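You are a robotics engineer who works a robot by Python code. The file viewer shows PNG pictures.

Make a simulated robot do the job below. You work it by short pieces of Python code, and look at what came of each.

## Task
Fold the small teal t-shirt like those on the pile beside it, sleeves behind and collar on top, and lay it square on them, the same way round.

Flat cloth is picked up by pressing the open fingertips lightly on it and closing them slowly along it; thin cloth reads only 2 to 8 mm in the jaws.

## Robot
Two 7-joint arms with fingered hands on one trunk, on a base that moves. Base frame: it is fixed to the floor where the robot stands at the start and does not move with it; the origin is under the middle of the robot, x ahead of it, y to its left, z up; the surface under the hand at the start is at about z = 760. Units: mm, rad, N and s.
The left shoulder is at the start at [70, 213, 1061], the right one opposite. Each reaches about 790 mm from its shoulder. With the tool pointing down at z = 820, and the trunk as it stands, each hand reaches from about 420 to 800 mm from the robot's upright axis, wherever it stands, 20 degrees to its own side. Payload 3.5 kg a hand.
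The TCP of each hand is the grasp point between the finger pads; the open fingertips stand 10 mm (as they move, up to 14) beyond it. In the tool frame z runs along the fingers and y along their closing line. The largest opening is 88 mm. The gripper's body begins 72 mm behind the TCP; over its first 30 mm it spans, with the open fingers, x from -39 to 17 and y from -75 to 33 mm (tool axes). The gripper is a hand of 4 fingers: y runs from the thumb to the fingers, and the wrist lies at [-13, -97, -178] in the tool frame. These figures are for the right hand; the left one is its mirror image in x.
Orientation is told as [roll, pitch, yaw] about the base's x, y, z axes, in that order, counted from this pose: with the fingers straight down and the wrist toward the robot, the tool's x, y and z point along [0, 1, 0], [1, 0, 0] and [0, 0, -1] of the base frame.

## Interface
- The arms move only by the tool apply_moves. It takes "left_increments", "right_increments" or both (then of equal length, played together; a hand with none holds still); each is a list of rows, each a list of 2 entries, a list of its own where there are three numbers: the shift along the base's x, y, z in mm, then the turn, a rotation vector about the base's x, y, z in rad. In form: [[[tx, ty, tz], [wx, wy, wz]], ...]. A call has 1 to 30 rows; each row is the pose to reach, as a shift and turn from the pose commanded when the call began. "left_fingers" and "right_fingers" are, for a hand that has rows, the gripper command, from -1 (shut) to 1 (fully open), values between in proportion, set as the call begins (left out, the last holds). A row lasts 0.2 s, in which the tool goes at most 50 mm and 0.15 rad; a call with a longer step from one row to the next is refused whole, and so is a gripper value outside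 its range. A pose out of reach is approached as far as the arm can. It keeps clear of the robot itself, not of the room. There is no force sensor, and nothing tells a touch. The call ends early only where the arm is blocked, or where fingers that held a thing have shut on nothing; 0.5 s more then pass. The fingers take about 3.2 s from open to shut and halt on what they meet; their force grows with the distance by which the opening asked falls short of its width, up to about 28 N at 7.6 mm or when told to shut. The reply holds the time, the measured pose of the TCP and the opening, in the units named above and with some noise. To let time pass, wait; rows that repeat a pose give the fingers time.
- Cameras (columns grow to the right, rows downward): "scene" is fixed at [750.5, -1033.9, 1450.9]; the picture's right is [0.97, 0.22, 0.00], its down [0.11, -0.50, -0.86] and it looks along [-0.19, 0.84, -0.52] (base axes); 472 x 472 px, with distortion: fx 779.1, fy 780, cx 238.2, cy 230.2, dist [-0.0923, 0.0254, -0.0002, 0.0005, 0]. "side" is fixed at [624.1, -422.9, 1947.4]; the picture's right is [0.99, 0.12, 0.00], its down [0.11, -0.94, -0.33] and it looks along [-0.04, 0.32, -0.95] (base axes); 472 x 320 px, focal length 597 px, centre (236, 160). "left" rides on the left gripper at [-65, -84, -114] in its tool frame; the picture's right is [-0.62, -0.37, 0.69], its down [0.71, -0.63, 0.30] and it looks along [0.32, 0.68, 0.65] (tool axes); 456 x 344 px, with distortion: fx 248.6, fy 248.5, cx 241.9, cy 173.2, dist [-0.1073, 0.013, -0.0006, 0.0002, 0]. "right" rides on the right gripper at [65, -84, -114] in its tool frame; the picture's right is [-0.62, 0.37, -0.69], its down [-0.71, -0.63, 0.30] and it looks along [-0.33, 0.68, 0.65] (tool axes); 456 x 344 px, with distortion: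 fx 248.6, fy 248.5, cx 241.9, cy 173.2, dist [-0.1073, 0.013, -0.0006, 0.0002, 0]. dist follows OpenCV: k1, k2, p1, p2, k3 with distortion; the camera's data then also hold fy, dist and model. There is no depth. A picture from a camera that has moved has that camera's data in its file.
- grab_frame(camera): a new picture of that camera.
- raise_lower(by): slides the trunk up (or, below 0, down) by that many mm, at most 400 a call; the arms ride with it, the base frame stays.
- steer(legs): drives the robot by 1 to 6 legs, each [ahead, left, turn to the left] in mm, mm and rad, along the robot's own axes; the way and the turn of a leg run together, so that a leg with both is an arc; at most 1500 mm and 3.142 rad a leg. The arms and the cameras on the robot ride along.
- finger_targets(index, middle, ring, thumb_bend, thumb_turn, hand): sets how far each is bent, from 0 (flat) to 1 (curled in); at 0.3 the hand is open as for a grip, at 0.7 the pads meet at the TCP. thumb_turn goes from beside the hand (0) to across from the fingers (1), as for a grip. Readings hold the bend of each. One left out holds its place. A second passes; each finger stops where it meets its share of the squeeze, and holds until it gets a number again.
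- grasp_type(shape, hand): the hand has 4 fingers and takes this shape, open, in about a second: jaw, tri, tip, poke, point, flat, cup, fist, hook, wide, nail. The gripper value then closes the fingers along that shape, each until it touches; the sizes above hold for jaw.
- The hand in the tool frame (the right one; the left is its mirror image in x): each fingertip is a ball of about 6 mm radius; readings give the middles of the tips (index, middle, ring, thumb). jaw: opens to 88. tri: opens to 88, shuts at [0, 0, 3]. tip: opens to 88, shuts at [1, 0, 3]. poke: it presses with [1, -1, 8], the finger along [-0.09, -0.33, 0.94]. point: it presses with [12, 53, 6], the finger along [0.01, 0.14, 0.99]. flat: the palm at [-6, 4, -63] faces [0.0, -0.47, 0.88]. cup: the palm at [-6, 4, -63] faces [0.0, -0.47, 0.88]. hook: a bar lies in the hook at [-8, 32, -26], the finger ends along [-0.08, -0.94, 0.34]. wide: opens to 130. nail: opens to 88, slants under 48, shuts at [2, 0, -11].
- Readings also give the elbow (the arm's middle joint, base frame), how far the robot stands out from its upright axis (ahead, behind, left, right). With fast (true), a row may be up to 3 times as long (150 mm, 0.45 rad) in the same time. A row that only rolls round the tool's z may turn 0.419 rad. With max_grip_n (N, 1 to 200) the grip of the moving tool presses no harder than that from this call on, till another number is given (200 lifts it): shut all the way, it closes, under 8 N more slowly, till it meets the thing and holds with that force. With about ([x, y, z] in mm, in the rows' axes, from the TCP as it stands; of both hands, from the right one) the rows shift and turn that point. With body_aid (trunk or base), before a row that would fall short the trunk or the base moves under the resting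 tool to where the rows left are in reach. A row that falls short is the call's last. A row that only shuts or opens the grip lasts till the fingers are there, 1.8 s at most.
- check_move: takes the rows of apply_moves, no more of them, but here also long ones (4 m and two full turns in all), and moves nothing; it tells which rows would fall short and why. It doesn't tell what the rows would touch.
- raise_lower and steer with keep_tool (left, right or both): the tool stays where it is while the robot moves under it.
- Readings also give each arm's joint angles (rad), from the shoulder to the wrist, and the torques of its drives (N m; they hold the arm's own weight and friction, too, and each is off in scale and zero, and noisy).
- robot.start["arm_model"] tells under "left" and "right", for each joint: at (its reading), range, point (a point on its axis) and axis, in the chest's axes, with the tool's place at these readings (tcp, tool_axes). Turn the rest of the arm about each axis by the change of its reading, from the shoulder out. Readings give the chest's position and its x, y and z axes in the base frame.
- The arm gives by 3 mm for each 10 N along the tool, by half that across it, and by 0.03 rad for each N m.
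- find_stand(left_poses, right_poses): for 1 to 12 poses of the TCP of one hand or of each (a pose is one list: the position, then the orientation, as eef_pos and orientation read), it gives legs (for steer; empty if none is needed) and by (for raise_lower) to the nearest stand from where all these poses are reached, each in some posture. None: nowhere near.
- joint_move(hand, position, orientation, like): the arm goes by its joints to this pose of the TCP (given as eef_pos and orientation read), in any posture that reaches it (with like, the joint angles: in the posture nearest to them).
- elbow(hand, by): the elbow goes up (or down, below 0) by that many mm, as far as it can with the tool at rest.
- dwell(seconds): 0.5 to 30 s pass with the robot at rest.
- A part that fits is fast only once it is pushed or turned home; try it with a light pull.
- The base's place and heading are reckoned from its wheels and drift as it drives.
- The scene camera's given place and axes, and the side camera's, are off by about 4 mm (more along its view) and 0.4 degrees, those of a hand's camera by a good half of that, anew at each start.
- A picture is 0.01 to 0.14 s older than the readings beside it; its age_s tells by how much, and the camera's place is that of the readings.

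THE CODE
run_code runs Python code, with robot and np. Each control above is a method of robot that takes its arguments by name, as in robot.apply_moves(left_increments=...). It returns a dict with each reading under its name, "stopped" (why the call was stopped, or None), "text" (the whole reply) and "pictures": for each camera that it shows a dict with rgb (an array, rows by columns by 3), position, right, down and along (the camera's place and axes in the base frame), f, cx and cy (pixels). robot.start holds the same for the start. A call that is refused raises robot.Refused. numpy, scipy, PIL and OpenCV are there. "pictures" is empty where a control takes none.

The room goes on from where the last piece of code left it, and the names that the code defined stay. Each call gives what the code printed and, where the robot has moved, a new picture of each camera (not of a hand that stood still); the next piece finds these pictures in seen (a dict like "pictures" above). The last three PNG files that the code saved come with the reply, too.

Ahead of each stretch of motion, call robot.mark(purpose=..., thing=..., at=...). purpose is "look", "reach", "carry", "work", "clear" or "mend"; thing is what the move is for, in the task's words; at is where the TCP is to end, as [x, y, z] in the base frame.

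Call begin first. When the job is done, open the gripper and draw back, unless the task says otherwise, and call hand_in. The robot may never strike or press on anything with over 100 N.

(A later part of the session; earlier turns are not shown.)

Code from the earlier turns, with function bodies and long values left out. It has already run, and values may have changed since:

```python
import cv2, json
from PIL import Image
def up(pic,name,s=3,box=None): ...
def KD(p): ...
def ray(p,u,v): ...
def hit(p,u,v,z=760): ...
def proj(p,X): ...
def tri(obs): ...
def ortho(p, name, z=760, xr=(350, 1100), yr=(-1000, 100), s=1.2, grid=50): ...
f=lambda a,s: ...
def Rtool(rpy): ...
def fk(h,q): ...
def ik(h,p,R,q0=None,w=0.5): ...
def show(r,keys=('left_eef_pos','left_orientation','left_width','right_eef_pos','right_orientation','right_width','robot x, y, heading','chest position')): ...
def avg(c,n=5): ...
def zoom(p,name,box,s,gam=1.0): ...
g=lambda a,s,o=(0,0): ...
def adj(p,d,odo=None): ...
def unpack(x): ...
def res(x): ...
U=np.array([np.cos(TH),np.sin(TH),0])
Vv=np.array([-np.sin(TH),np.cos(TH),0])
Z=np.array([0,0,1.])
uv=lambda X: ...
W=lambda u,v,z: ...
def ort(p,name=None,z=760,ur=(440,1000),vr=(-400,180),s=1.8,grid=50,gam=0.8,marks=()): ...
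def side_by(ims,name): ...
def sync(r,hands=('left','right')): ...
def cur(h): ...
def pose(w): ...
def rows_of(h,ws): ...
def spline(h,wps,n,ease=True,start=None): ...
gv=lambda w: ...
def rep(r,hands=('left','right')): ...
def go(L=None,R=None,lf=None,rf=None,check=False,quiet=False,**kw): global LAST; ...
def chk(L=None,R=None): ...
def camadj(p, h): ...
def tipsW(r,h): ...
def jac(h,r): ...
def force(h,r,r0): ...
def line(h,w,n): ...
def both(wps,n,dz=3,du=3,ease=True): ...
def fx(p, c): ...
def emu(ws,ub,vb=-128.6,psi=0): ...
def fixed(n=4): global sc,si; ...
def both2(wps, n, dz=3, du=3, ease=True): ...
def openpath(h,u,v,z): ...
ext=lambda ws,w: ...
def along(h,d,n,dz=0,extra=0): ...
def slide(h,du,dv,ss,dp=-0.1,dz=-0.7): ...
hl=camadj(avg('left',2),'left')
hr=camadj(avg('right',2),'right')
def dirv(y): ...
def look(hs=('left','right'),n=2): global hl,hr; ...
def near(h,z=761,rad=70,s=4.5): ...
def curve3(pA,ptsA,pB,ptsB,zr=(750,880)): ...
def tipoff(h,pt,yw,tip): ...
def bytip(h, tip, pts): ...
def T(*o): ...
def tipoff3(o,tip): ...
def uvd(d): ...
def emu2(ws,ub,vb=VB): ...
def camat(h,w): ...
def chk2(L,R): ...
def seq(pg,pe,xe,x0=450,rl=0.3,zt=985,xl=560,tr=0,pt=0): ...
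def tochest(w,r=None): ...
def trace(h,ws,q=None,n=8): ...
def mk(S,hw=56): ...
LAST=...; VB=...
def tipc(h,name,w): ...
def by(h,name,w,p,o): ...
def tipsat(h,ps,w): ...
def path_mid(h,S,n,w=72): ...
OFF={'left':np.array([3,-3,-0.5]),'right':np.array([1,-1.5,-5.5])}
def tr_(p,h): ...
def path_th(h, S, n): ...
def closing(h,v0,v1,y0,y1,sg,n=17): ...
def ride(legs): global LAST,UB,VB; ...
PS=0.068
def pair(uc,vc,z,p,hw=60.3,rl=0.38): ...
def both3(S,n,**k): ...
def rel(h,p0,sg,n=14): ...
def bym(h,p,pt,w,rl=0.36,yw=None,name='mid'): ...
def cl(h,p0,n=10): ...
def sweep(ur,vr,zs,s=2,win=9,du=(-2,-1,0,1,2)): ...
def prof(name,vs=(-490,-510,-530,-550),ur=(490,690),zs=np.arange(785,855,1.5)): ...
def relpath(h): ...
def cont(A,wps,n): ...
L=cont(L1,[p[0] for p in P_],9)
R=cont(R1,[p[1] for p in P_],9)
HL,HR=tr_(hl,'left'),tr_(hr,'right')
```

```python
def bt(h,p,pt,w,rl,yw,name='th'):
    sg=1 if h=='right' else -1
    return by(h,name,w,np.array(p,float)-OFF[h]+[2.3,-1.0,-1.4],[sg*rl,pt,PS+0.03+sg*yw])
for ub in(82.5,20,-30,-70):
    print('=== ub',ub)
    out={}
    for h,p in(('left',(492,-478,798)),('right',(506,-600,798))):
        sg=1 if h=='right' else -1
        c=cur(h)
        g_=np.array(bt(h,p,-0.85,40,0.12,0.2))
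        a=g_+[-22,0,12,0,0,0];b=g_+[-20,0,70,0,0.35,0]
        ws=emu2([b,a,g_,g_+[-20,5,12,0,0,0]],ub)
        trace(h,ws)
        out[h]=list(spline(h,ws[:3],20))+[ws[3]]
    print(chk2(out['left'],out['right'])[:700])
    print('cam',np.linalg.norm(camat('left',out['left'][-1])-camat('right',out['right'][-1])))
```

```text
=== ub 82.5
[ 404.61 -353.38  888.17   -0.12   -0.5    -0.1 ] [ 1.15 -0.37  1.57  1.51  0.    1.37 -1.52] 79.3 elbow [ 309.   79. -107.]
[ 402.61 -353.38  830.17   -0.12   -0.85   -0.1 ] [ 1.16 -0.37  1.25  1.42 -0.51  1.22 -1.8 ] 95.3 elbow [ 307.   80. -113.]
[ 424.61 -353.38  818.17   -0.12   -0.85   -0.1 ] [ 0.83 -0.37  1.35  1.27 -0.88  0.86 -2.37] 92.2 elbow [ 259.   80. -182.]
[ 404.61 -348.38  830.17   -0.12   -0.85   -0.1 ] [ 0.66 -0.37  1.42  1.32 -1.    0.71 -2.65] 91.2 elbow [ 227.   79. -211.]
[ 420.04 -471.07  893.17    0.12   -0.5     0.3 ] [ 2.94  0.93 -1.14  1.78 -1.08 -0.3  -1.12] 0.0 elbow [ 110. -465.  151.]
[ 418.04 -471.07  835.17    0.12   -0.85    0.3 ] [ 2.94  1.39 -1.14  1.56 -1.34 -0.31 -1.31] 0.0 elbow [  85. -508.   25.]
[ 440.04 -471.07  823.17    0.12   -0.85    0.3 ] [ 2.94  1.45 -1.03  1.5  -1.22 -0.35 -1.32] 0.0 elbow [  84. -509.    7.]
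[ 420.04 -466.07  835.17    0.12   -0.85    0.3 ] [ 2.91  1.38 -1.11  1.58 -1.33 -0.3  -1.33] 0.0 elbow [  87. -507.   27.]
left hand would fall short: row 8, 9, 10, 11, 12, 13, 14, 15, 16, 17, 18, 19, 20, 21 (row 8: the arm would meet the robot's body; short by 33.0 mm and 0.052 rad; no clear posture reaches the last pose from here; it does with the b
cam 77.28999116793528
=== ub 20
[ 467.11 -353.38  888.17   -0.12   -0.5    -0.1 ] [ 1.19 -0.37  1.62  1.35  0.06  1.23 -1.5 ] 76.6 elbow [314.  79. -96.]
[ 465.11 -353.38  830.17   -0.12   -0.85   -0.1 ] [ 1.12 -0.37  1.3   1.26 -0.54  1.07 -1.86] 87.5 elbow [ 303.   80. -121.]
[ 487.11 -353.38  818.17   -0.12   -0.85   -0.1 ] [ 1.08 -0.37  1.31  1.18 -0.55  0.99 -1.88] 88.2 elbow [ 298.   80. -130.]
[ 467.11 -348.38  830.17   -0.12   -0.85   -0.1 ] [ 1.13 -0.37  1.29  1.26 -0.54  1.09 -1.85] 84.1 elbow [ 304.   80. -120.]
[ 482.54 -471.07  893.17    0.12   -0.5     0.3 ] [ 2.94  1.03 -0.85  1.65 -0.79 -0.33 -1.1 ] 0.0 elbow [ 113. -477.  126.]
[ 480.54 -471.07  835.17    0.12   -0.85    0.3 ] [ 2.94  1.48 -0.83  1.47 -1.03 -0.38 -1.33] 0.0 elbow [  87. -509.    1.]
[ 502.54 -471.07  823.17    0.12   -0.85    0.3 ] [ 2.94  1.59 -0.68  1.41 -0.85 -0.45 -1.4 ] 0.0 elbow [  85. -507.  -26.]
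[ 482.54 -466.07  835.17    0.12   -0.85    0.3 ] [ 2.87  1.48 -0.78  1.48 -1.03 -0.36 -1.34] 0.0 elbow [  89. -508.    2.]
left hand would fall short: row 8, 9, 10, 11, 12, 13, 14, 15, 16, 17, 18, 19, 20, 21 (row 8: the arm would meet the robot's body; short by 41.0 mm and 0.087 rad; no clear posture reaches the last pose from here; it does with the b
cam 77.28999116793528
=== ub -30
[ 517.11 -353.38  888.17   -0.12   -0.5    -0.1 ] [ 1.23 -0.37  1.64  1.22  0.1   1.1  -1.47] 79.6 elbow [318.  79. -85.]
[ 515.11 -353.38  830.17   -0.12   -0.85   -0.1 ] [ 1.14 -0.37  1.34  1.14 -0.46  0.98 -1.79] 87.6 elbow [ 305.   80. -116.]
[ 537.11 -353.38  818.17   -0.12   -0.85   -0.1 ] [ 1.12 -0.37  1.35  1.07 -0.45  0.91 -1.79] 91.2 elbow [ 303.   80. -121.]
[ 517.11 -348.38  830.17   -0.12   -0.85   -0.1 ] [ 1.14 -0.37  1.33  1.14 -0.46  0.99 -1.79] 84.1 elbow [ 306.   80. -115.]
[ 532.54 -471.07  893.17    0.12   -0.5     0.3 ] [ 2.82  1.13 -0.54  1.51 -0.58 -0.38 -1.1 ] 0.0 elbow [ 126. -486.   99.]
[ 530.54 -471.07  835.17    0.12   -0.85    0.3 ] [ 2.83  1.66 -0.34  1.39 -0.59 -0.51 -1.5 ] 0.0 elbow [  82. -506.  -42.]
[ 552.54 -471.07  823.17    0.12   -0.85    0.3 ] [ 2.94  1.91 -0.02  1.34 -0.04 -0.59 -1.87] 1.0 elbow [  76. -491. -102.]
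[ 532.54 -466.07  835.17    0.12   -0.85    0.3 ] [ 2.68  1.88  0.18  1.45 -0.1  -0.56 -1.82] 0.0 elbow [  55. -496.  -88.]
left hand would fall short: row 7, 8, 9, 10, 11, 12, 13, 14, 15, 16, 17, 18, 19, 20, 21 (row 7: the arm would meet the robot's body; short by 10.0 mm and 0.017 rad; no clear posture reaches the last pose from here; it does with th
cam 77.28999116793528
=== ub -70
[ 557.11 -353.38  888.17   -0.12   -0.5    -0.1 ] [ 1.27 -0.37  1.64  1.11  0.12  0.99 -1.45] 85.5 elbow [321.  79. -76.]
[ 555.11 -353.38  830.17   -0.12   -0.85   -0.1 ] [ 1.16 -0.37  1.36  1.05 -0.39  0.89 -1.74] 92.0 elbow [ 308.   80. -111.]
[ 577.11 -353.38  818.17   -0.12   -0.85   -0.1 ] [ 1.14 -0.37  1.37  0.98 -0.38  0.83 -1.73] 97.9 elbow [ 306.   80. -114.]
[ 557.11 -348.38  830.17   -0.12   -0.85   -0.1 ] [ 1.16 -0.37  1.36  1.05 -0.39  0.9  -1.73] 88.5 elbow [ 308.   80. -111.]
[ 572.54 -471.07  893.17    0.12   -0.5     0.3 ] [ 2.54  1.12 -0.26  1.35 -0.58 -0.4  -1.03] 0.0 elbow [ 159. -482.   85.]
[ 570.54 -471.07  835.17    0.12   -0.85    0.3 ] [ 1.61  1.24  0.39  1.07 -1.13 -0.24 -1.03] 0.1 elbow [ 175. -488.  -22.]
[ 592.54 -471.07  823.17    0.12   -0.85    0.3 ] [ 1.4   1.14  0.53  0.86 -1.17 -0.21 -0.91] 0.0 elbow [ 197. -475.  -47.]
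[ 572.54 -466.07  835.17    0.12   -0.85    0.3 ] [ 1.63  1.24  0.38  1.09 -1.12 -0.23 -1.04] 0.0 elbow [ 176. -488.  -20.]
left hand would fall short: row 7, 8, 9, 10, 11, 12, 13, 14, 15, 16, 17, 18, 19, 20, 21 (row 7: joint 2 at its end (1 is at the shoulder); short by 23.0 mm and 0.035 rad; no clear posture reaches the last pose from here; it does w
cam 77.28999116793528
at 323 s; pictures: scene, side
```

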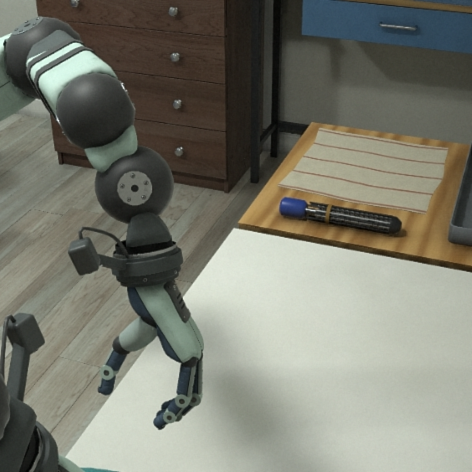

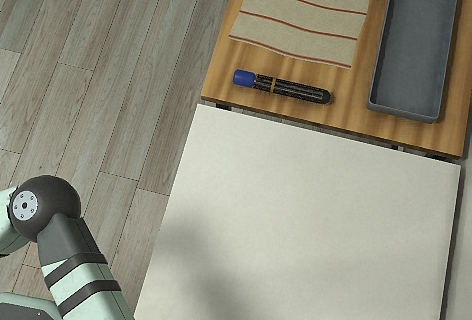

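```python
for ub in(82.5,20,-30,-70):
    print('=== ub',ub)
    out={}
    for h,p in(('left',(492,-478,798)),('right',(506,-600,798))):
        c=cur(h)
        g_=np.array(bt(h,p,-0.85,40,0.12,0.2))
        a=g_+[-22,0,12,0,0,0];b=g_+[-20,0,70,0,0.35,0]
        ws=emu2([b,a,g_,g_+[-20,5,12,0,0,0]],ub,VB)
        trace(h,ws)
        out[h]=list(spline(h,ws[:3],20))+[ws[3]]
    print(chk2(out['left'],out['right'])[:700])
```

```text
=== ub 82.5
[404.61  79.41 888.17  -0.12  -0.5   -0.1 ] [ 2.23 -0.06  0.91  2.48  1.44  0.94  1.01] 28.9 elbow [310. 172. 165.]
[402.61  79.41 830.17  -0.12  -0.85  -0.1 ] [ 2.14 -0.37  0.51  2.41  1.44  1.27  1.38] 76.4 elbow [308.  93. 126.]
[424.61  79.41 818.17  -0.12  -0.85  -0.1 ] [ 1.83  0.04  0.48  2.35  0.32  1.94 -0.12] 0.0 elbow [359. 213.  52.]
[404.61  84.41 830.17  -0.12  -0.85  -0.1 ] [ 1.93 -0.09  0.35  2.44  0.05  1.98 -0.18] 3.4 elbow [351. 176.  78.]
[420.04 -38.29 893.17   0.12  -0.5    0.3 ] [1.76 0.54 1.43 2.48 1.44 1.05 0.14] 26.1 elbow [ 331. -341.   47.]
[418.04 -38.29 835.17   0.12  -0.85   0.3 ] [1.49 0.47 1.02 2.43 1.24 1.98 0.1 ] 0.8 elbow [ 340. -323.  -35.]
[440.04 -38.29 823.17   0.12  -0.85   0.3 ] [1.55 0.39 0.92 2.33 1.28 1.95 0.27] 0.0 elbow [ 349. -303.  -21.]
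[420.04 -33.29 835.17   0.12  -0.85   0.3 ] [1.52 0.43 0.99 2.42 1.2  1.97 0.09] 0.0 elbow [ 344. -315.  -29.]
left hand would fall short: row 11, 12, 13, 14, 15, 16, 17, 18, 19, 20, 21 (row 11: joint 4 at its end (1 is at the shoulder); short by 6.0 mm and 0.052 rad; another posture of the arm reaches the last pose; with body_aid the robo
right hand would fall short: row 12, 13, 14, 15, 16, 17, 18, 19, 20, 21 (row 12: joint 4 at its end (1 is at the shoulder); short by 10.0 mm and 0.105 rad; another posture of the arm reaches the last pose; with body_aid the robot 
=== ub 20
[467.11  79.41 888.17  -0.12  -0.5   -0.1 ] [1.95 0.43 1.17 2.37 1.27 1.08 0.23] 0.1 elbow [331. 311.  94.]
[465.11  79.41 830.17  -0.12  -0.85  -0.1 ] [1.51 0.39 1.08 2.23 1.32 1.86 0.21] 0.0 elbow [349. 302. -30.]
[487.11  79.41 818.17  -0.12  -0.85  -0.1 ] [1.56 0.29 0.97 2.11 1.39 1.82 0.41] 0.0 elbow [357. 276. -19.]
[467.11  84.41 830.17  -0.12  -0.85  -0.1 ] [1.53 0.39 1.05 2.23 1.33 1.86 0.24] 0.0 elbow [349. 303. -26.]
[482.54 -38.29 893.17   0.12  -0.5    0.3 ] [ 2.48  0.09  0.33  2.38 -0.01  0.99 -0.19] 0.1 elbow [ 269. -229.  217.]
[480.54 -38.29 835.17   0.12  -0.85   0.3 ] [ 2.08 -0.32  0.12  2.28  0.03  1.73  0.16] 0.0 elbow [ 325. -116.  111.]
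[502.54 -38.29 823.17   0.12  -0.85   0.3 ] [ 2.04 -0.35  0.07  2.18  0.04  1.67  0.21] 0.0 elbow [ 328. -111.  100.]
[482.54 -33.29 835.17   0.12  -0.85   0.3 ] [ 2.08 -0.31  0.13  2.26  0.03  1.71  0.14] 0.0 elbow [ 326. -119.  112.]
left hand would fall short: row 15, 16, 17, 18, 19, 20, 21 (row 15: joint 5 at its end (1 is at the shoulder); short by 12.0 mm and 0.087 rad; another posture of the arm reaches the last pose; with body_aid the robot looks for a p
right hand would fall short: row 15 (row 15: the arm can't take that pose from this posture; short by 11.0 mm and 0.087 rad; another posture of the arm reaches the last pose; with body_aid the robot looks for a place from which th
=== ub -30
[517.11  79.41 888.17  -0.12  -0.5   -0.1 ] [ 1.89  0.57  1.17  2.19  0.79  1.01 -0.37] 0.1 elbow [320. 350.  72.]
[515.11  79.41 830.17  -0.12  -0.85  -0.1 ] [ 2.04 -0.19  0.19  2.12 -0.2   1.59 -0.2 ] 0.0 elbow [338. 152. 105.]
[537.11  79.41 818.17  -0.12  -0.85  -0.1 ] [ 1.99 -0.19  0.17  2.02 -0.2   1.53 -0.19] 0.0 elbow [342. 152.  93.]
[517.11  84.41 830.17  -0.12  -0.85  -0.1 ] [ 2.04 -0.2   0.16  2.12 -0.2   1.59 -0.18] 0.0 elbow [337. 149. 106.]
[532.54 -38.29 893.17   0.12  -0.5    0.3 ] [ 2.43  0.1   0.28  2.2  -0.1   0.85 -0.27] 0.0 elbow [ 280. -233.  206.]
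[530.54 -38.29 835.17   0.12  -0.85   0.3 ] [ 1.94 -0.37 -0.3   2.02 -1.44  1.46 -0.96] 16.5 elbow [ 337. -113.   74.]
[552.54 -38.29 823.17   0.12  -0.85   0.3 ] [ 1.85 -0.37 -0.36  1.9  -1.44  1.47 -0.92] 6.6 elbow [ 343. -115.   52.]
[532.54 -33.29 835.17   0.12  -0.85   0.3 ] [ 1.93 -0.37 -0.29  2.01 -1.44  1.46 -0.97] 14.1 elbow [ 337. -113.   73.]
every row is in reach
=== ub -70
[557.11  79.41 888.17  -0.12  -0.5   -0.1 ] [ 1.88  0.56  1.13  2.04  0.6   0.92 -0.56] 0.1 elbow [322. 349.  69.]
[555.11  79.41 830.17  -0.12  -0.85  -0.1 ] [ 1.97 -0.17  0.04  1.95 -0.8   1.46 -0.7 ] 0.1 elbow [346. 162.  86.]
[577.11  79.41 818.17  -0.12  -0.85  -0.1 ] [ 1.9  -0.09  0.11  1.84 -0.74  1.38 -0.74] 0.0 elbow [354. 184.  70.]
[557.11  84.41 830.17  -0.12  -0.85  -0.1 ] [ 1.97 -0.18  0.02  1.95 -0.81  1.45 -0.69] 0.0 elbow [346. 160.  87.]
[572.54 -38.29 893.17   0.12  -0.5    0.3 ] [ 2.38  0.09  0.26  2.04 -0.13  0.74 -0.28] 0.0 elbow [ 290. -232.  195.]
[570.54 -38.29 835.17   0.12  -0.85   0.3 ] [ 1.93 -0.37 -0.33  1.9  -1.15  1.43 -0.64] 0.2 elbow [ 337. -114.   73.]
[592.54 -38.29 823.17   0.12  -0.85   0.3 ] [ 1.91 -0.23 -0.21  1.8  -1.01  1.33 -0.66] 0.0 elbow [ 349. -151.   69.]
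[572.54 -33.29 835.17   0.12  -0.85   0.3 ] [ 1.94 -0.33 -0.27  1.9  -1.11  1.41 -0.66] 0.0 elbow [ 339. -123.   77.]
every row is in reach
at 323 s; pictures: scene, side
```

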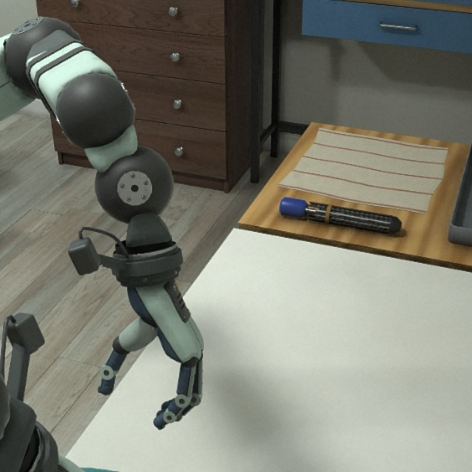

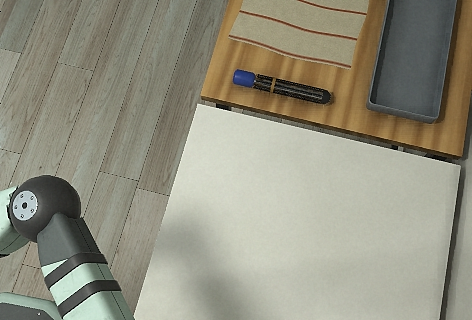

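```python
ub=-48;out={}
for h,p in(('left',(484,-482,802)),('right',(495,-599,802))):
    g_=np.array(bt(h,p,-0.85,44,0.15,0.12))
    b=g_+[-8,0,62,0,0.45,0]
    ws=emu2([b,g_,g_+[-15,5,8,0,0,0]],ub,VB-7.5)
    out[h]=list(spline(h,ws[:2],20))+[ws[2]]
t=chk2(out['left'],out['right']);print(t[:700],np.linalg.norm(camat('left',out['left'][-1])-camat('right',out['right'][-1])))
if t.startswith('every'):
    robot.mark(purpose='mend',thing='teal t-shirt',at=[float(x) for x in W(470,-460,935)])
    r=ride([[-130,0,0]])
```

```text
every row is in reach 57.4216130754212
None 
[ -44.9 -563.6 1060.4] 0.05311897353656335
t 324.5 stopped: None chest z 1060.4
  left meas [ 470.3 -461.1  935.6] [-0.377  0.442  0.059] err [-2.   0.6  1.6] w 45.9 tq [14.98, -0.72, 5.42, -2.17, -0.7, 0.12, 0.01] 
     tips [[-4.7, 29.8, 2.3], [9.1, 29.4, 2.8], [22.3, 28.7, 0.1], [0.1, -30.4, 3.0]] bend [0.49, 0.49, 0.49, 0.49, 1.0]
  right meas [ 481.6 -603.6  940. ] [0.381 0.443 0.062] err [-2.5  1.9  1. ] w 45.9 tq [13.14, 0.14, 2.03, -4.82, -0.38, 0.13, -0.03] 
     tips [[4.8, 28.6, 2.9], [-9.4, 29.4, 3.7], [-22.1, 28.9, 1.3], [-0.2, -29.8, 2.3]] bend [0.49, 0.49, 0.49, 0.49, 1.0]
[ 472.3  -461.75  933.99   -0.38    0.45    0.07] [ 484.17 -605.45  938.99    0.38    0.45    0.07]
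at 325 s; pictures: scene, right, left, side
```

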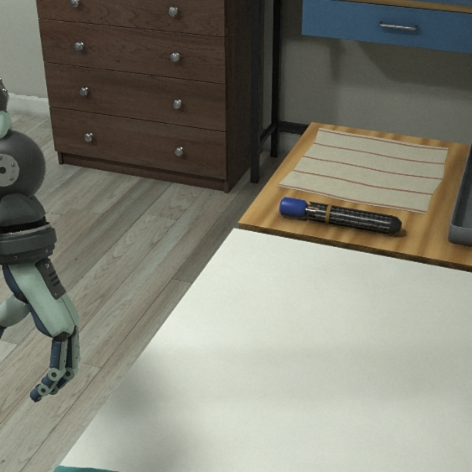

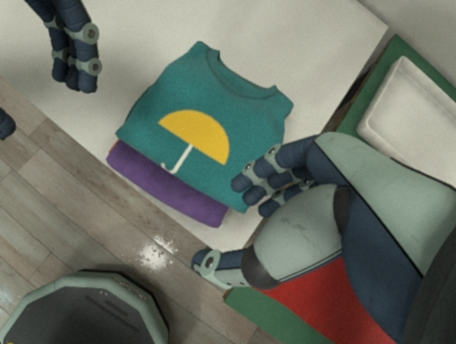

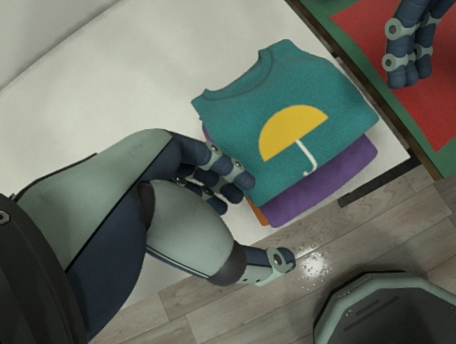

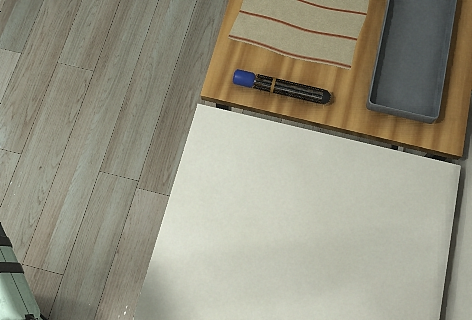

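```python
HL0,HR0=HL,HR
look(n=3);HL,HR=tr_(hl,'left'),tr_(hr,'right')
side_by([zoom(HL,None,(180,30,400,240),4,0.7),zoom(HR,None,(90,30,310,240),4,0.7)],'a.png')
side_by([ort(HL,z=803,ur=(430,720),vr=(-680,-380),s=2.8),ort(HR,z=803,ur=(430,720),vr=(-680,-380),s=2.8)],'b.png')
print(uv(HL['position']),uv(HR['position']))
```

```text
[ 454.088 -482.904 1087.3  ] [ 461.624 -588.178 1086.8  ]
at 325 s; pictures: a.png, b.png
```

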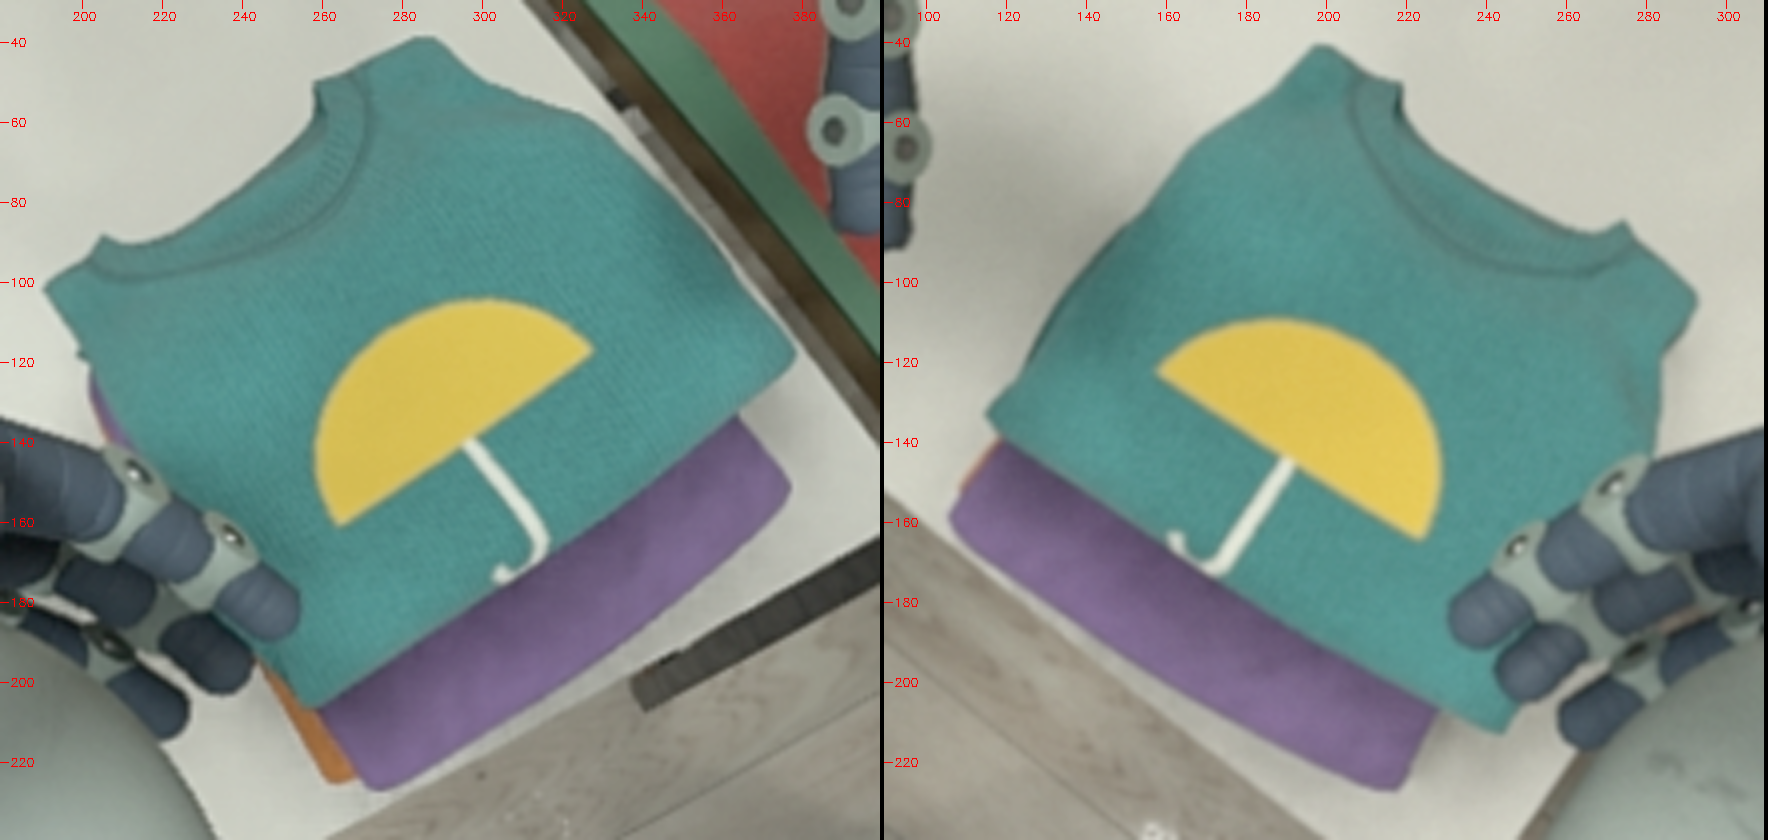

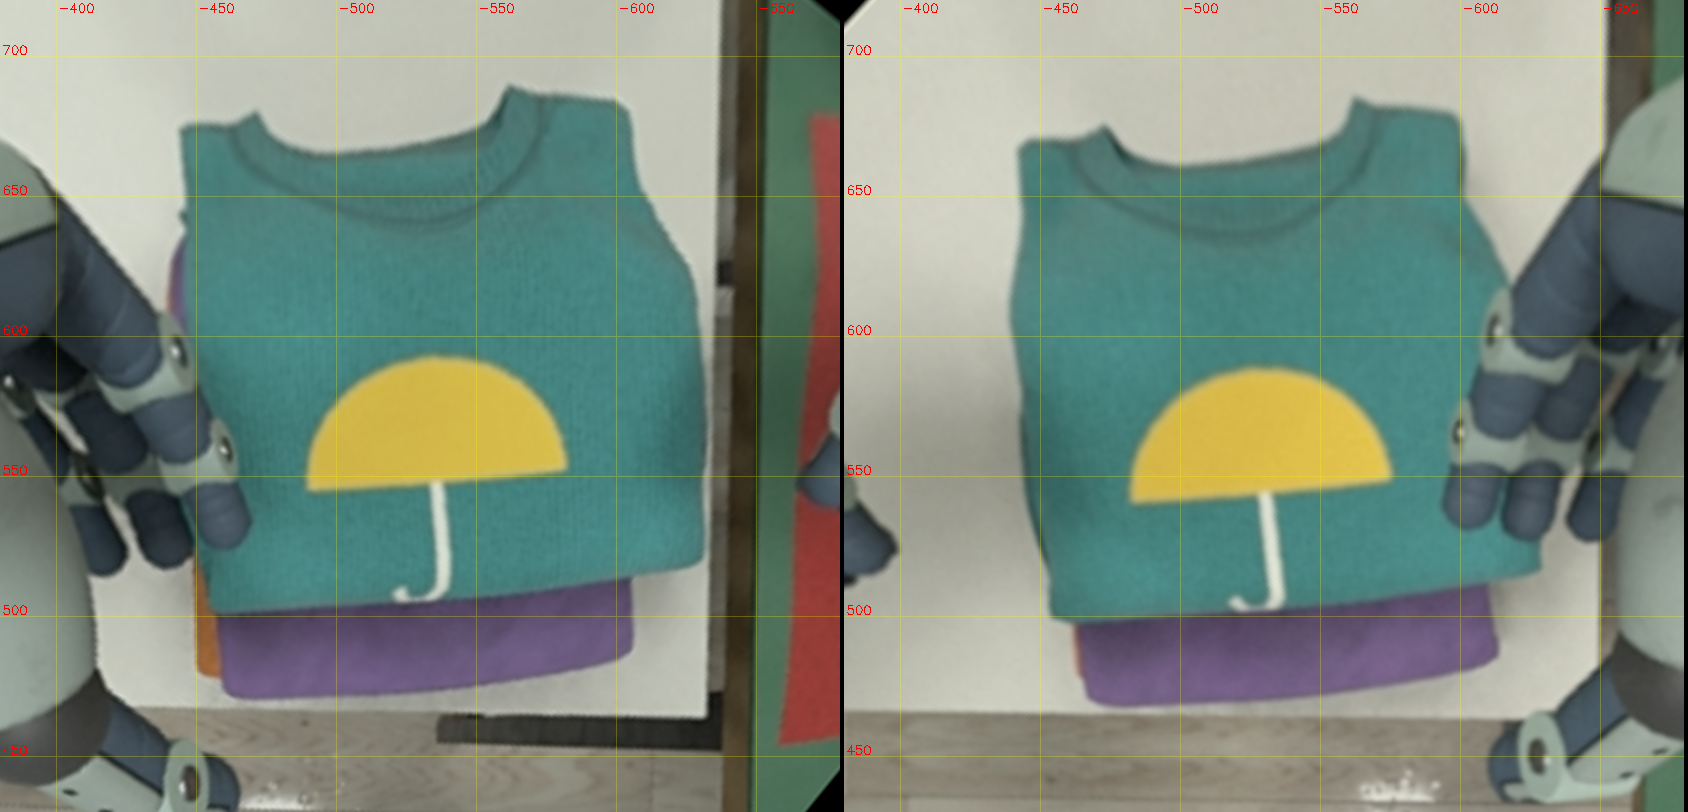

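```python
print('umb L');T((HL,264,161),(HR,157.5,122.5));T((HL0,334,266),(HR0,78.5,221),(HL,264,161),(HR,157.5,122.5))
print('umb R');T((HL,327.5,116.5),(HR,224,165));T((HL0,405.5,215),(HR0,154,268),(HL,327.5,116.5),(HR,224,165))
print('handle top');T((HL,296.5,139.5),(HR,190.5,144))
print('hook tip');T((HL,304,171.5),(HR,161.5,163))
print('teal fold L');T((HL,255.5,206),(HR,114.5,133))
print('teal fold R');T((HL,378.5,118),(HR,244,212.5))
print('purple fold L');T((HL,272,226.5),(HR,105.5,159))
print('purple fold R');T((HL,377,151.5),(HR,217.5,226.5))
print('neck L');T((HL,205,88),(HR,218,50))
print('neck R');T((HL,258,50),(HR,274.5,84.5))
print('sh L');T((HL,190,101.5),(HR,198,40))
print('sh R');T((HL,287,38.5),(HR,293,104))
print(tipsW(LAST,'left')+OFF['left'])
```

```text
umb L
[ 537.1 -489.4  822.7] [[1.0, 1.3], [0.9, -1.4]]
[ 536.4 -489.   823.9] [[1.9, 0.5], [1.4, -1.6], [0.8, 1.8], [0.0, -1.7]]
umb R
[ 545.6 -576.5  819.8] [[1.0, 1.4], [0.9, -1.5]]
[ 544.5 -575.6  821.8] [[1.7, 0.2], [1.0, -1.5], [1.2, 1.7], [-0.0, -1.7]]
handle top
[ 540.7 -532.7  820.9] [[0.8, 1.1], [0.7, -1.1]]
hook tip
[ 505.3 -521.3  816.7] [[1.2, 1.5], [1.0, -1.6]]
teal fold L
[ 500.8 -455.5  807.4] [[0.9, 1.3], [0.9, -1.3]]
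teal fold R
[ 517.5 -627.3  808.8] [[0.7, 0.9], [0.6, -1.0]]
purple fold L
[ 473.1 -458.9  784.1] [[1.0, 1.4], [1.0, -1.4]]
purple fold R
[ 489.4 -614.5  780.4] [[0.6, 0.7], [0.5, -0.8]]
neck L
[ 676.2 -471.8  804.9] [[1.1, 1.4], [0.8, -1.6]]
neck R
[ 688.2 -561.8  802. ] [[0.7, 1.0], [0.7, -1.1]]
sh L
[ 664.6 -445.8  812.3] [[1.1, 1.4], [0.8, -1.6]]
sh R
[ 670.5 -598.2  815.1] [[0.4, 0.7], [0.5, -0.7]]
[[ 500.304 -467.744  921.984]
 [ 496.83  -455.28   917.143]
 [ 494.413 -442.133  915.319]
 [ 444.704 -466.816  945.549]]
at 325 s; pictures: none, as the robot has not moved
```

```python
UA={'left':500.3,'right':512.7};VA={'left':-483,'right':-600}
PSF=0.105
def bt(h,p,pt,w,rl=0.15,yw=0.12,name='th'):
    sg=1 if h=='right' else -1
    return by(h,name,w,np.array(p,float)-OFF[h]+[2.3,-1.0,-1.4],[sg*rl,pt,PSF+sg*yw])
out={}
for h in('left','right'):
    g_=np.array(bt(h,(UA[h]-14,VA[h]-1,805),-0.85,46))
    c=cur(h)
    m1=c+(g_-c)*[0.25,0.4,0.25,0.45,0.45,0.45]
    m2=c+(g_-c)*[0.6,0.85,0.72,0.9,0.9,0.9]
    out[h]=spline(h,[m1,m2,g_],20)
L,R=out['left'],out['right']
print(chk2(L,R))
for a,b in zip(L,R):
    print(a.round(2),'cam',np.linalg.norm(camat('left',a)+OFF['left']-camat('right',b)-OFF['right']).round(0),(tipsat('left',a,46)+OFF['left'])[[2,3]][:,[0,2]].round(0).tolist(),(tipsat('right',b,46)+OFF['right'])[[2,3]][:,[0,2]].round(0).tolist())
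print(max(np.linalg.norm(np.diff(np.array([x[1] for x in rows_of('left',L)]),axis=0),axis=1)))
trace('left',L[3::4],n=3);trace('right',R[3::4],n=3)
```

```text
every row is in reach
[ 472.66 -462.19  933.08   -0.37    0.42    0.06] cam 104.0 [[498.0, 913.0], [448.0, 943.0]] [[510.0, 913.0], [458.0, 943.0]]
[ 473.14 -462.74  931.8    -0.37    0.37    0.06] cam 102.0 [[499.0, 913.0], [448.0, 940.0]] [[512.0, 913.0], [458.0, 940.0]]
[ 473.73 -463.41  930.07   -0.36    0.32    0.06] cam 99.0 [[501.0, 912.0], [448.0, 937.0]] [[514.0, 912.0], [458.0, 937.0]]
[ 474.45 -464.2   927.84   -0.35    0.27    0.05] cam 96.0 [[502.0, 912.0], [449.0, 933.0]] [[515.0, 912.0], [459.0, 933.0]]
[ 475.29 -465.1   925.05   -0.34    0.2     0.05] cam 93.0 [[504.0, 911.0], [449.0, 928.0]] [[518.0, 911.0], [459.0, 928.0]]
[ 476.25 -466.09  921.69   -0.32    0.13    0.05] cam 89.0 [[506.0, 910.0], [450.0, 923.0]] [[520.0, 910.0], [460.0, 923.0]]
[ 477.33 -467.17  917.78   -0.31    0.05    0.04] cam 86.0 [[508.0, 909.0], [451.0, 917.0]] [[522.0, 909.0], [461.0, 917.0]]
[ 478.51 -468.33  913.36   -0.29   -0.03    0.04] cam 83.0 [[510.0, 907.0], [452.0, 910.0]] [[524.0, 907.0], [463.0, 910.0]]
[ 479.78 -469.54  908.54   -0.28   -0.11    0.03] cam 80.0 [[512.0, 905.0], [454.0, 903.0]] [[526.0, 905.0], [464.0, 903.0]]
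[ 481.03 -470.77  903.46   -0.26   -0.2     0.03] cam 77.0 [[513.0, 903.0], [456.0, 895.0]] [[527.0, 903.0], [466.0, 895.0]]
[ 482.12 -471.98  898.16   -0.25   -0.29    0.02] cam 74.0 [[514.0, 900.0], [458.0, 888.0]] [[528.0, 900.0], [468.0, 888.0]]
[ 483.19 -473.18  892.46   -0.24   -0.37    0.01] cam 72.0 [[515.0, 897.0], [460.0, 880.0]] [[529.0, 897.0], [470.0, 880.0]]
[ 484.36 -474.37  886.23   -0.22   -0.45    0.01] cam 70.0 [[516.0, 894.0], [462.0, 871.0]] [[530.0, 894.0], [473.0, 871.0]]
[ 485.72 -475.56  879.43   -0.21   -0.53    0.  ] cam 67.0 [[516.0, 889.0], [464.0, 862.0]] [[531.0, 889.0], [476.0, 862.0]]
[ 487.32 -476.74  872.13   -0.19   -0.6     0.  ] cam 65.0 [[517.0, 884.0], [467.0, 854.0]] [[532.0, 884.0], [478.0, 854.0]]
[ 489.14 -477.89  864.49   -0.18   -0.66   -0.  ] cam 63.0 [[518.0, 879.0], [470.0, 844.0]] [[533.0, 879.0], [482.0, 844.0]]
[ 491.12 -479.    856.79   -0.17   -0.72   -0.01] cam 61.0 [[519.0, 873.0], [474.0, 835.0]] [[534.0, 873.0], [485.0, 835.0]]
[ 494.89 -480.11  846.89   -0.16   -0.77   -0.01] cam 59.0 [[522.0, 864.0], [478.0, 824.0]] [[537.0, 864.0], [490.0, 824.0]]
[ 499.59 -481.13  836.22   -0.16   -0.82   -0.01] cam 57.0 [[526.0, 854.0], [484.0, 813.0]] [[542.0, 854.0], [496.0, 813.0]]
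[ 503.45 -481.97  827.42   -0.15   -0.85   -0.02] cam 55.0 [[529.0, 846.0], [489.0, 804.0]] [[545.0, 846.0], [501.0, 804.0]]
0.08654183959218806
[519.36  99.41 927.84  -0.35   0.27   0.05] [ 2.01  0.55  1.35  1.69  1.11 -0.11 -0.21] 0.0 elbow [311. 344. 107.]
[523.42  95.29 913.36  -0.29  -0.03   0.04] [ 1.99  0.61  1.32  1.93  1.01  0.28 -0.18] 0.0 elbow [306. 359.  99.]
[528.1   90.44 892.46  -0.24  -0.37   0.01] [ 1.9   0.61  1.22  2.12  0.86  0.81 -0.25] 0.0 elbow [313. 361.  75.]
[534.05  85.72 864.49  -0.18  -0.66  -0.  ] [ 2.05  0.34  0.62  2.15  0.11  1.25 -0.46] 0.2 elbow [330. 295. 111.]
[548.36  81.65 827.42  -0.15  -0.85  -0.02] [ 1.98 -0.04  0.32  2.   -0.05  1.51 -0.24] 0.0 elbow [349. 193.  92.]
[531.37 -40.79 932.84   0.35   0.27   0.09] [ 2.52  0.15  0.37  1.75  0.11 -0.39  0.21] 0.0 elbow [ 259. -245.  224.]
[535.71 -39.02 918.36   0.29  -0.03   0.12] [2.56 0.13 0.35 1.96 0.1  0.06 0.12] 0.0 elbow [ 252. -240.  231.]
[540.72 -36.95 897.46   0.24  -0.37   0.17] [ 2.47  0.09  0.33  2.12  0.04  0.64 -0.01] 0.0 elbow [ 272. -229.  215.]
[547.08 -34.94 869.49   0.18  -0.66   0.2 ] [ 2.27 -0.08  0.15  2.14 -0.31  1.16 -0.23] 0.1 elbow [ 310. -184.  169.]
[562.38 -33.19 832.42   0.15  -0.85   0.22] [ 2.04 -0.31 -0.05  1.99 -0.43  1.46 -0.15] 0.0 elbow [ 331. -124.  102.]
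at 325 s; pictures: scene, side
```

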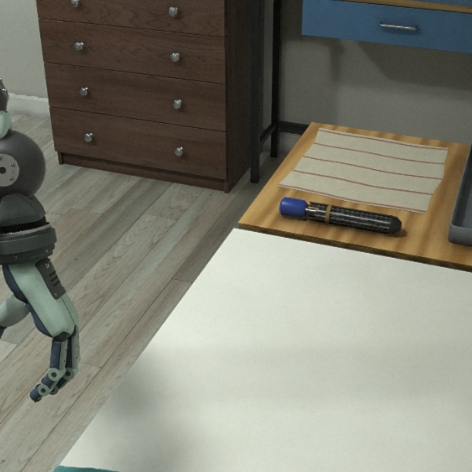

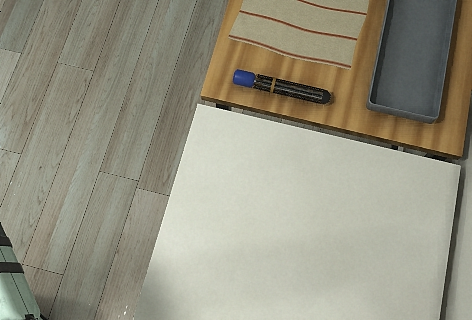

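```python
k=np.linspace(0,1,20)[:,None]**2*np.array([-1.5,0,3,0,0,0])
L=L+k;R=R+k
robot.mark(purpose='mend',thing='teal t-shirt',at=[float(x) for x in W(*L[-1][:3])])
r=go(L,R);r_free=r
look(n=3);HL,HR=tr_(hl,'left'),tr_(hr,'right')
side_by([zoom(HL,None,(0,0,456,344),2,0.8),zoom(HR,None,(0,0,456,344),2,0.8)],'a.png')
print(uv(HL['position']),uv(HR['position']))
print(tipsW(r,'left')+OFF['left'],tipsW(r,'right')+OFF['right'],r['left_joint angles'],r['right_joint angles'])
```

```text
t 329.1 stopped: None chest z 1060.4
  left meas [ 499.2 -482.   832.5] [-0.134 -0.862 -0.025] err [-2.8 -0.   2.1] w 45.9 tq [13.48, 1.71, 0.38, -1.77, -0.65, 0.73, 0.02] 
     tips [[-4.7, 29.8, 2.3], [9.1, 29.4, 2.8], [22.3, 28.7, 0.1], [0.1, -30.4, 3.0]] bend [0.49, 0.49, 0.49, 0.49, 1.0]
  right meas [ 512.8 -594.9  837. ] [ 0.157 -0.859  0.216] err [-3.2  1.9  1.6] w 45.9 tq [13.17, 2.2, -0.96, -1.34, -0.22, 0.53, -0.06] 
     tips [[4.8, 28.6, 2.9], [-9.4, 29.4, 3.7], [-22.1, 28.9, 1.3], [-0.2, -29.8, 2.3]] bend [0.49, 0.49, 0.49, 0.49, 1.0]
[ 354.12  -529.265  847.5  ] [ 359.907 -582.617  847.2  ]
[[ 522.702 -490.472  853.548]
 [ 524.557 -476.905  851.721]
 [ 523.745 -463.438  851.784]
 [ 484.658 -484.856  806.978]] [[ 532.455 -586.967  851.775]
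 [ 538.171 -599.944  850.414]
 [ 540.337 -612.695  850.287]
 [ 496.414 -600.027  807.431]] [1.986, -0.098, 0.188, 2.021, -0.492, 1.543, -0.539] [2.042, -0.319, -0.066, 2.009, -0.557, 1.492, -0.253]
at 329 s; pictures: scene, right, left, side, a.png
```

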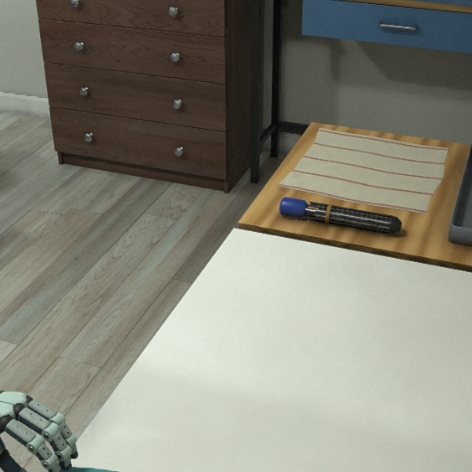

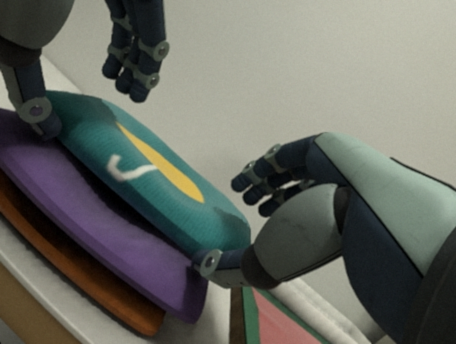

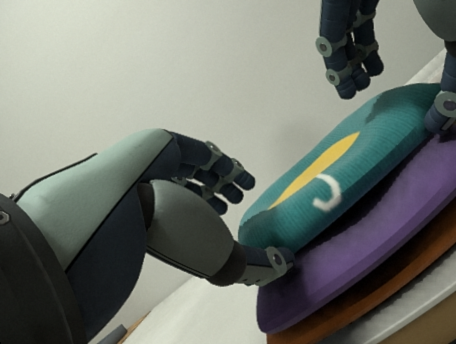

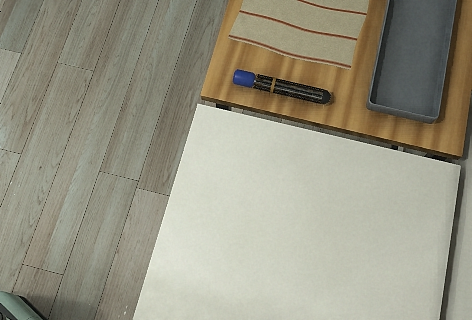

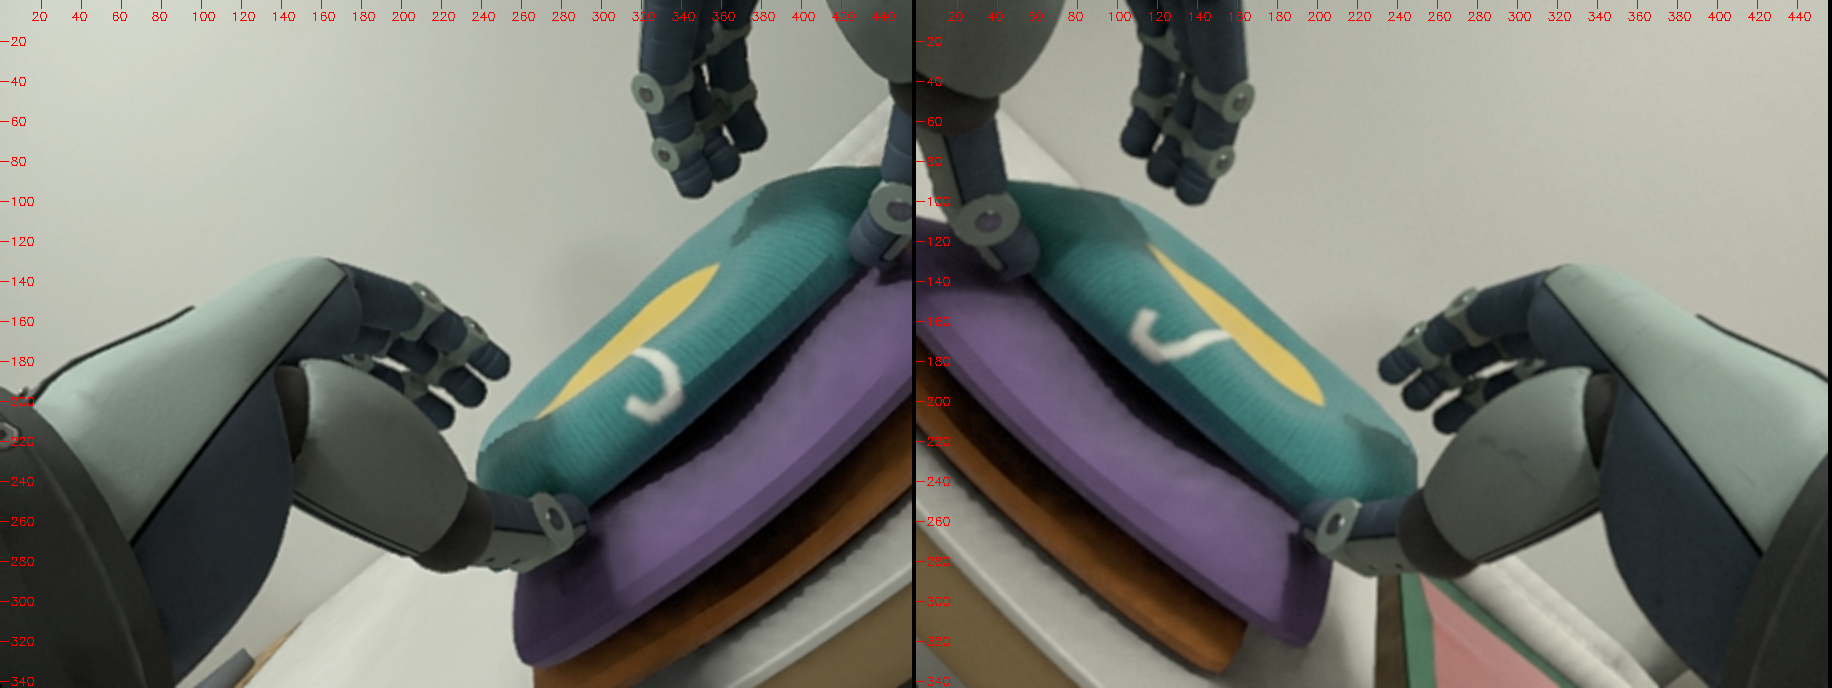

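```python
def front(p,u0,vr=(-660,-420),zr=(745,870),s=4,gam=0.6,sl=0.105):
    Wd=int((vr[1]-vr[0])*s);H=int((zr[1]-zr[0])*s)
    vv,zz=np.meshgrid(vr[1]-np.arange(Wd)/s,zr[1]-np.arange(H)/s)
    uu=u0-sl*(vv+540)
    X=uu[...,None]*U+vv[...,None]*Vv+zz[...,None]*Z
    m=proj(p,X).astype(np.float32)
    im=cv2.remap(p['rgb'],m[...,0],m[...,1],cv2.INTER_CUBIC)
    im=(255*(im/255.)**gam).astype(np.uint8);ov=im.copy()
    for z in range(750,zr[1],10):
        y=int((zr[1]-z)*s);cv2.line(ov,(0,y),(Wd,y),(255,255,0),1)
        for q in(im,ov):cv2.putText(q,str(z),(2,y-2),0,0.42,(255,0,0),1)
    for v in range(vr[0],vr[1],20):
        x=int((vr[1]-v)*s);cv2.line(ov,(x,0),(x,H),(255,255,0),1)
        for q in(im,ov):cv2.putText(q,str(v),(x+2,12),0,0.42,(255,0,0),1)
    return cv2.addWeighted(im,0.8,ov,0.2,0)
Image.fromarray(np.vstack([front(HL,510),front(HR,510)])).save('a.png')
print('hook tip');T((HL,316,199),(HR,115,156))
print('handle top');T((HL,317,175),(HR,157,167.5))
print('purple R');T((HR,193,322),(HL0,449,243))
for h,P_,px in(('left',HR,(47,127)),('right',HL,(438,123))):
    X=W(*(tipsW(LAST,h)[3]+OFF[h]));print(h,'thumb in other cam',proj(P_,X),px)
```

```text
hook tip
[ 504.9 -520.1  815.4] [[2.1, 2.0], [2.0, -2.2]]
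handle top
[ 553.9 -530.3  819.7] [[1.3, 1.2], [1.2, -1.3]]
purple R
[ 489.2 -615.1  779.6] [[-1.6, -0.5], [0.8, -0.3]]
left thumb in other cam [ 44.955 117.153] (47, 127)
right thumb in other cam [442.556 116.152] (438, 123)
at 329 s; pictures: a.png
```

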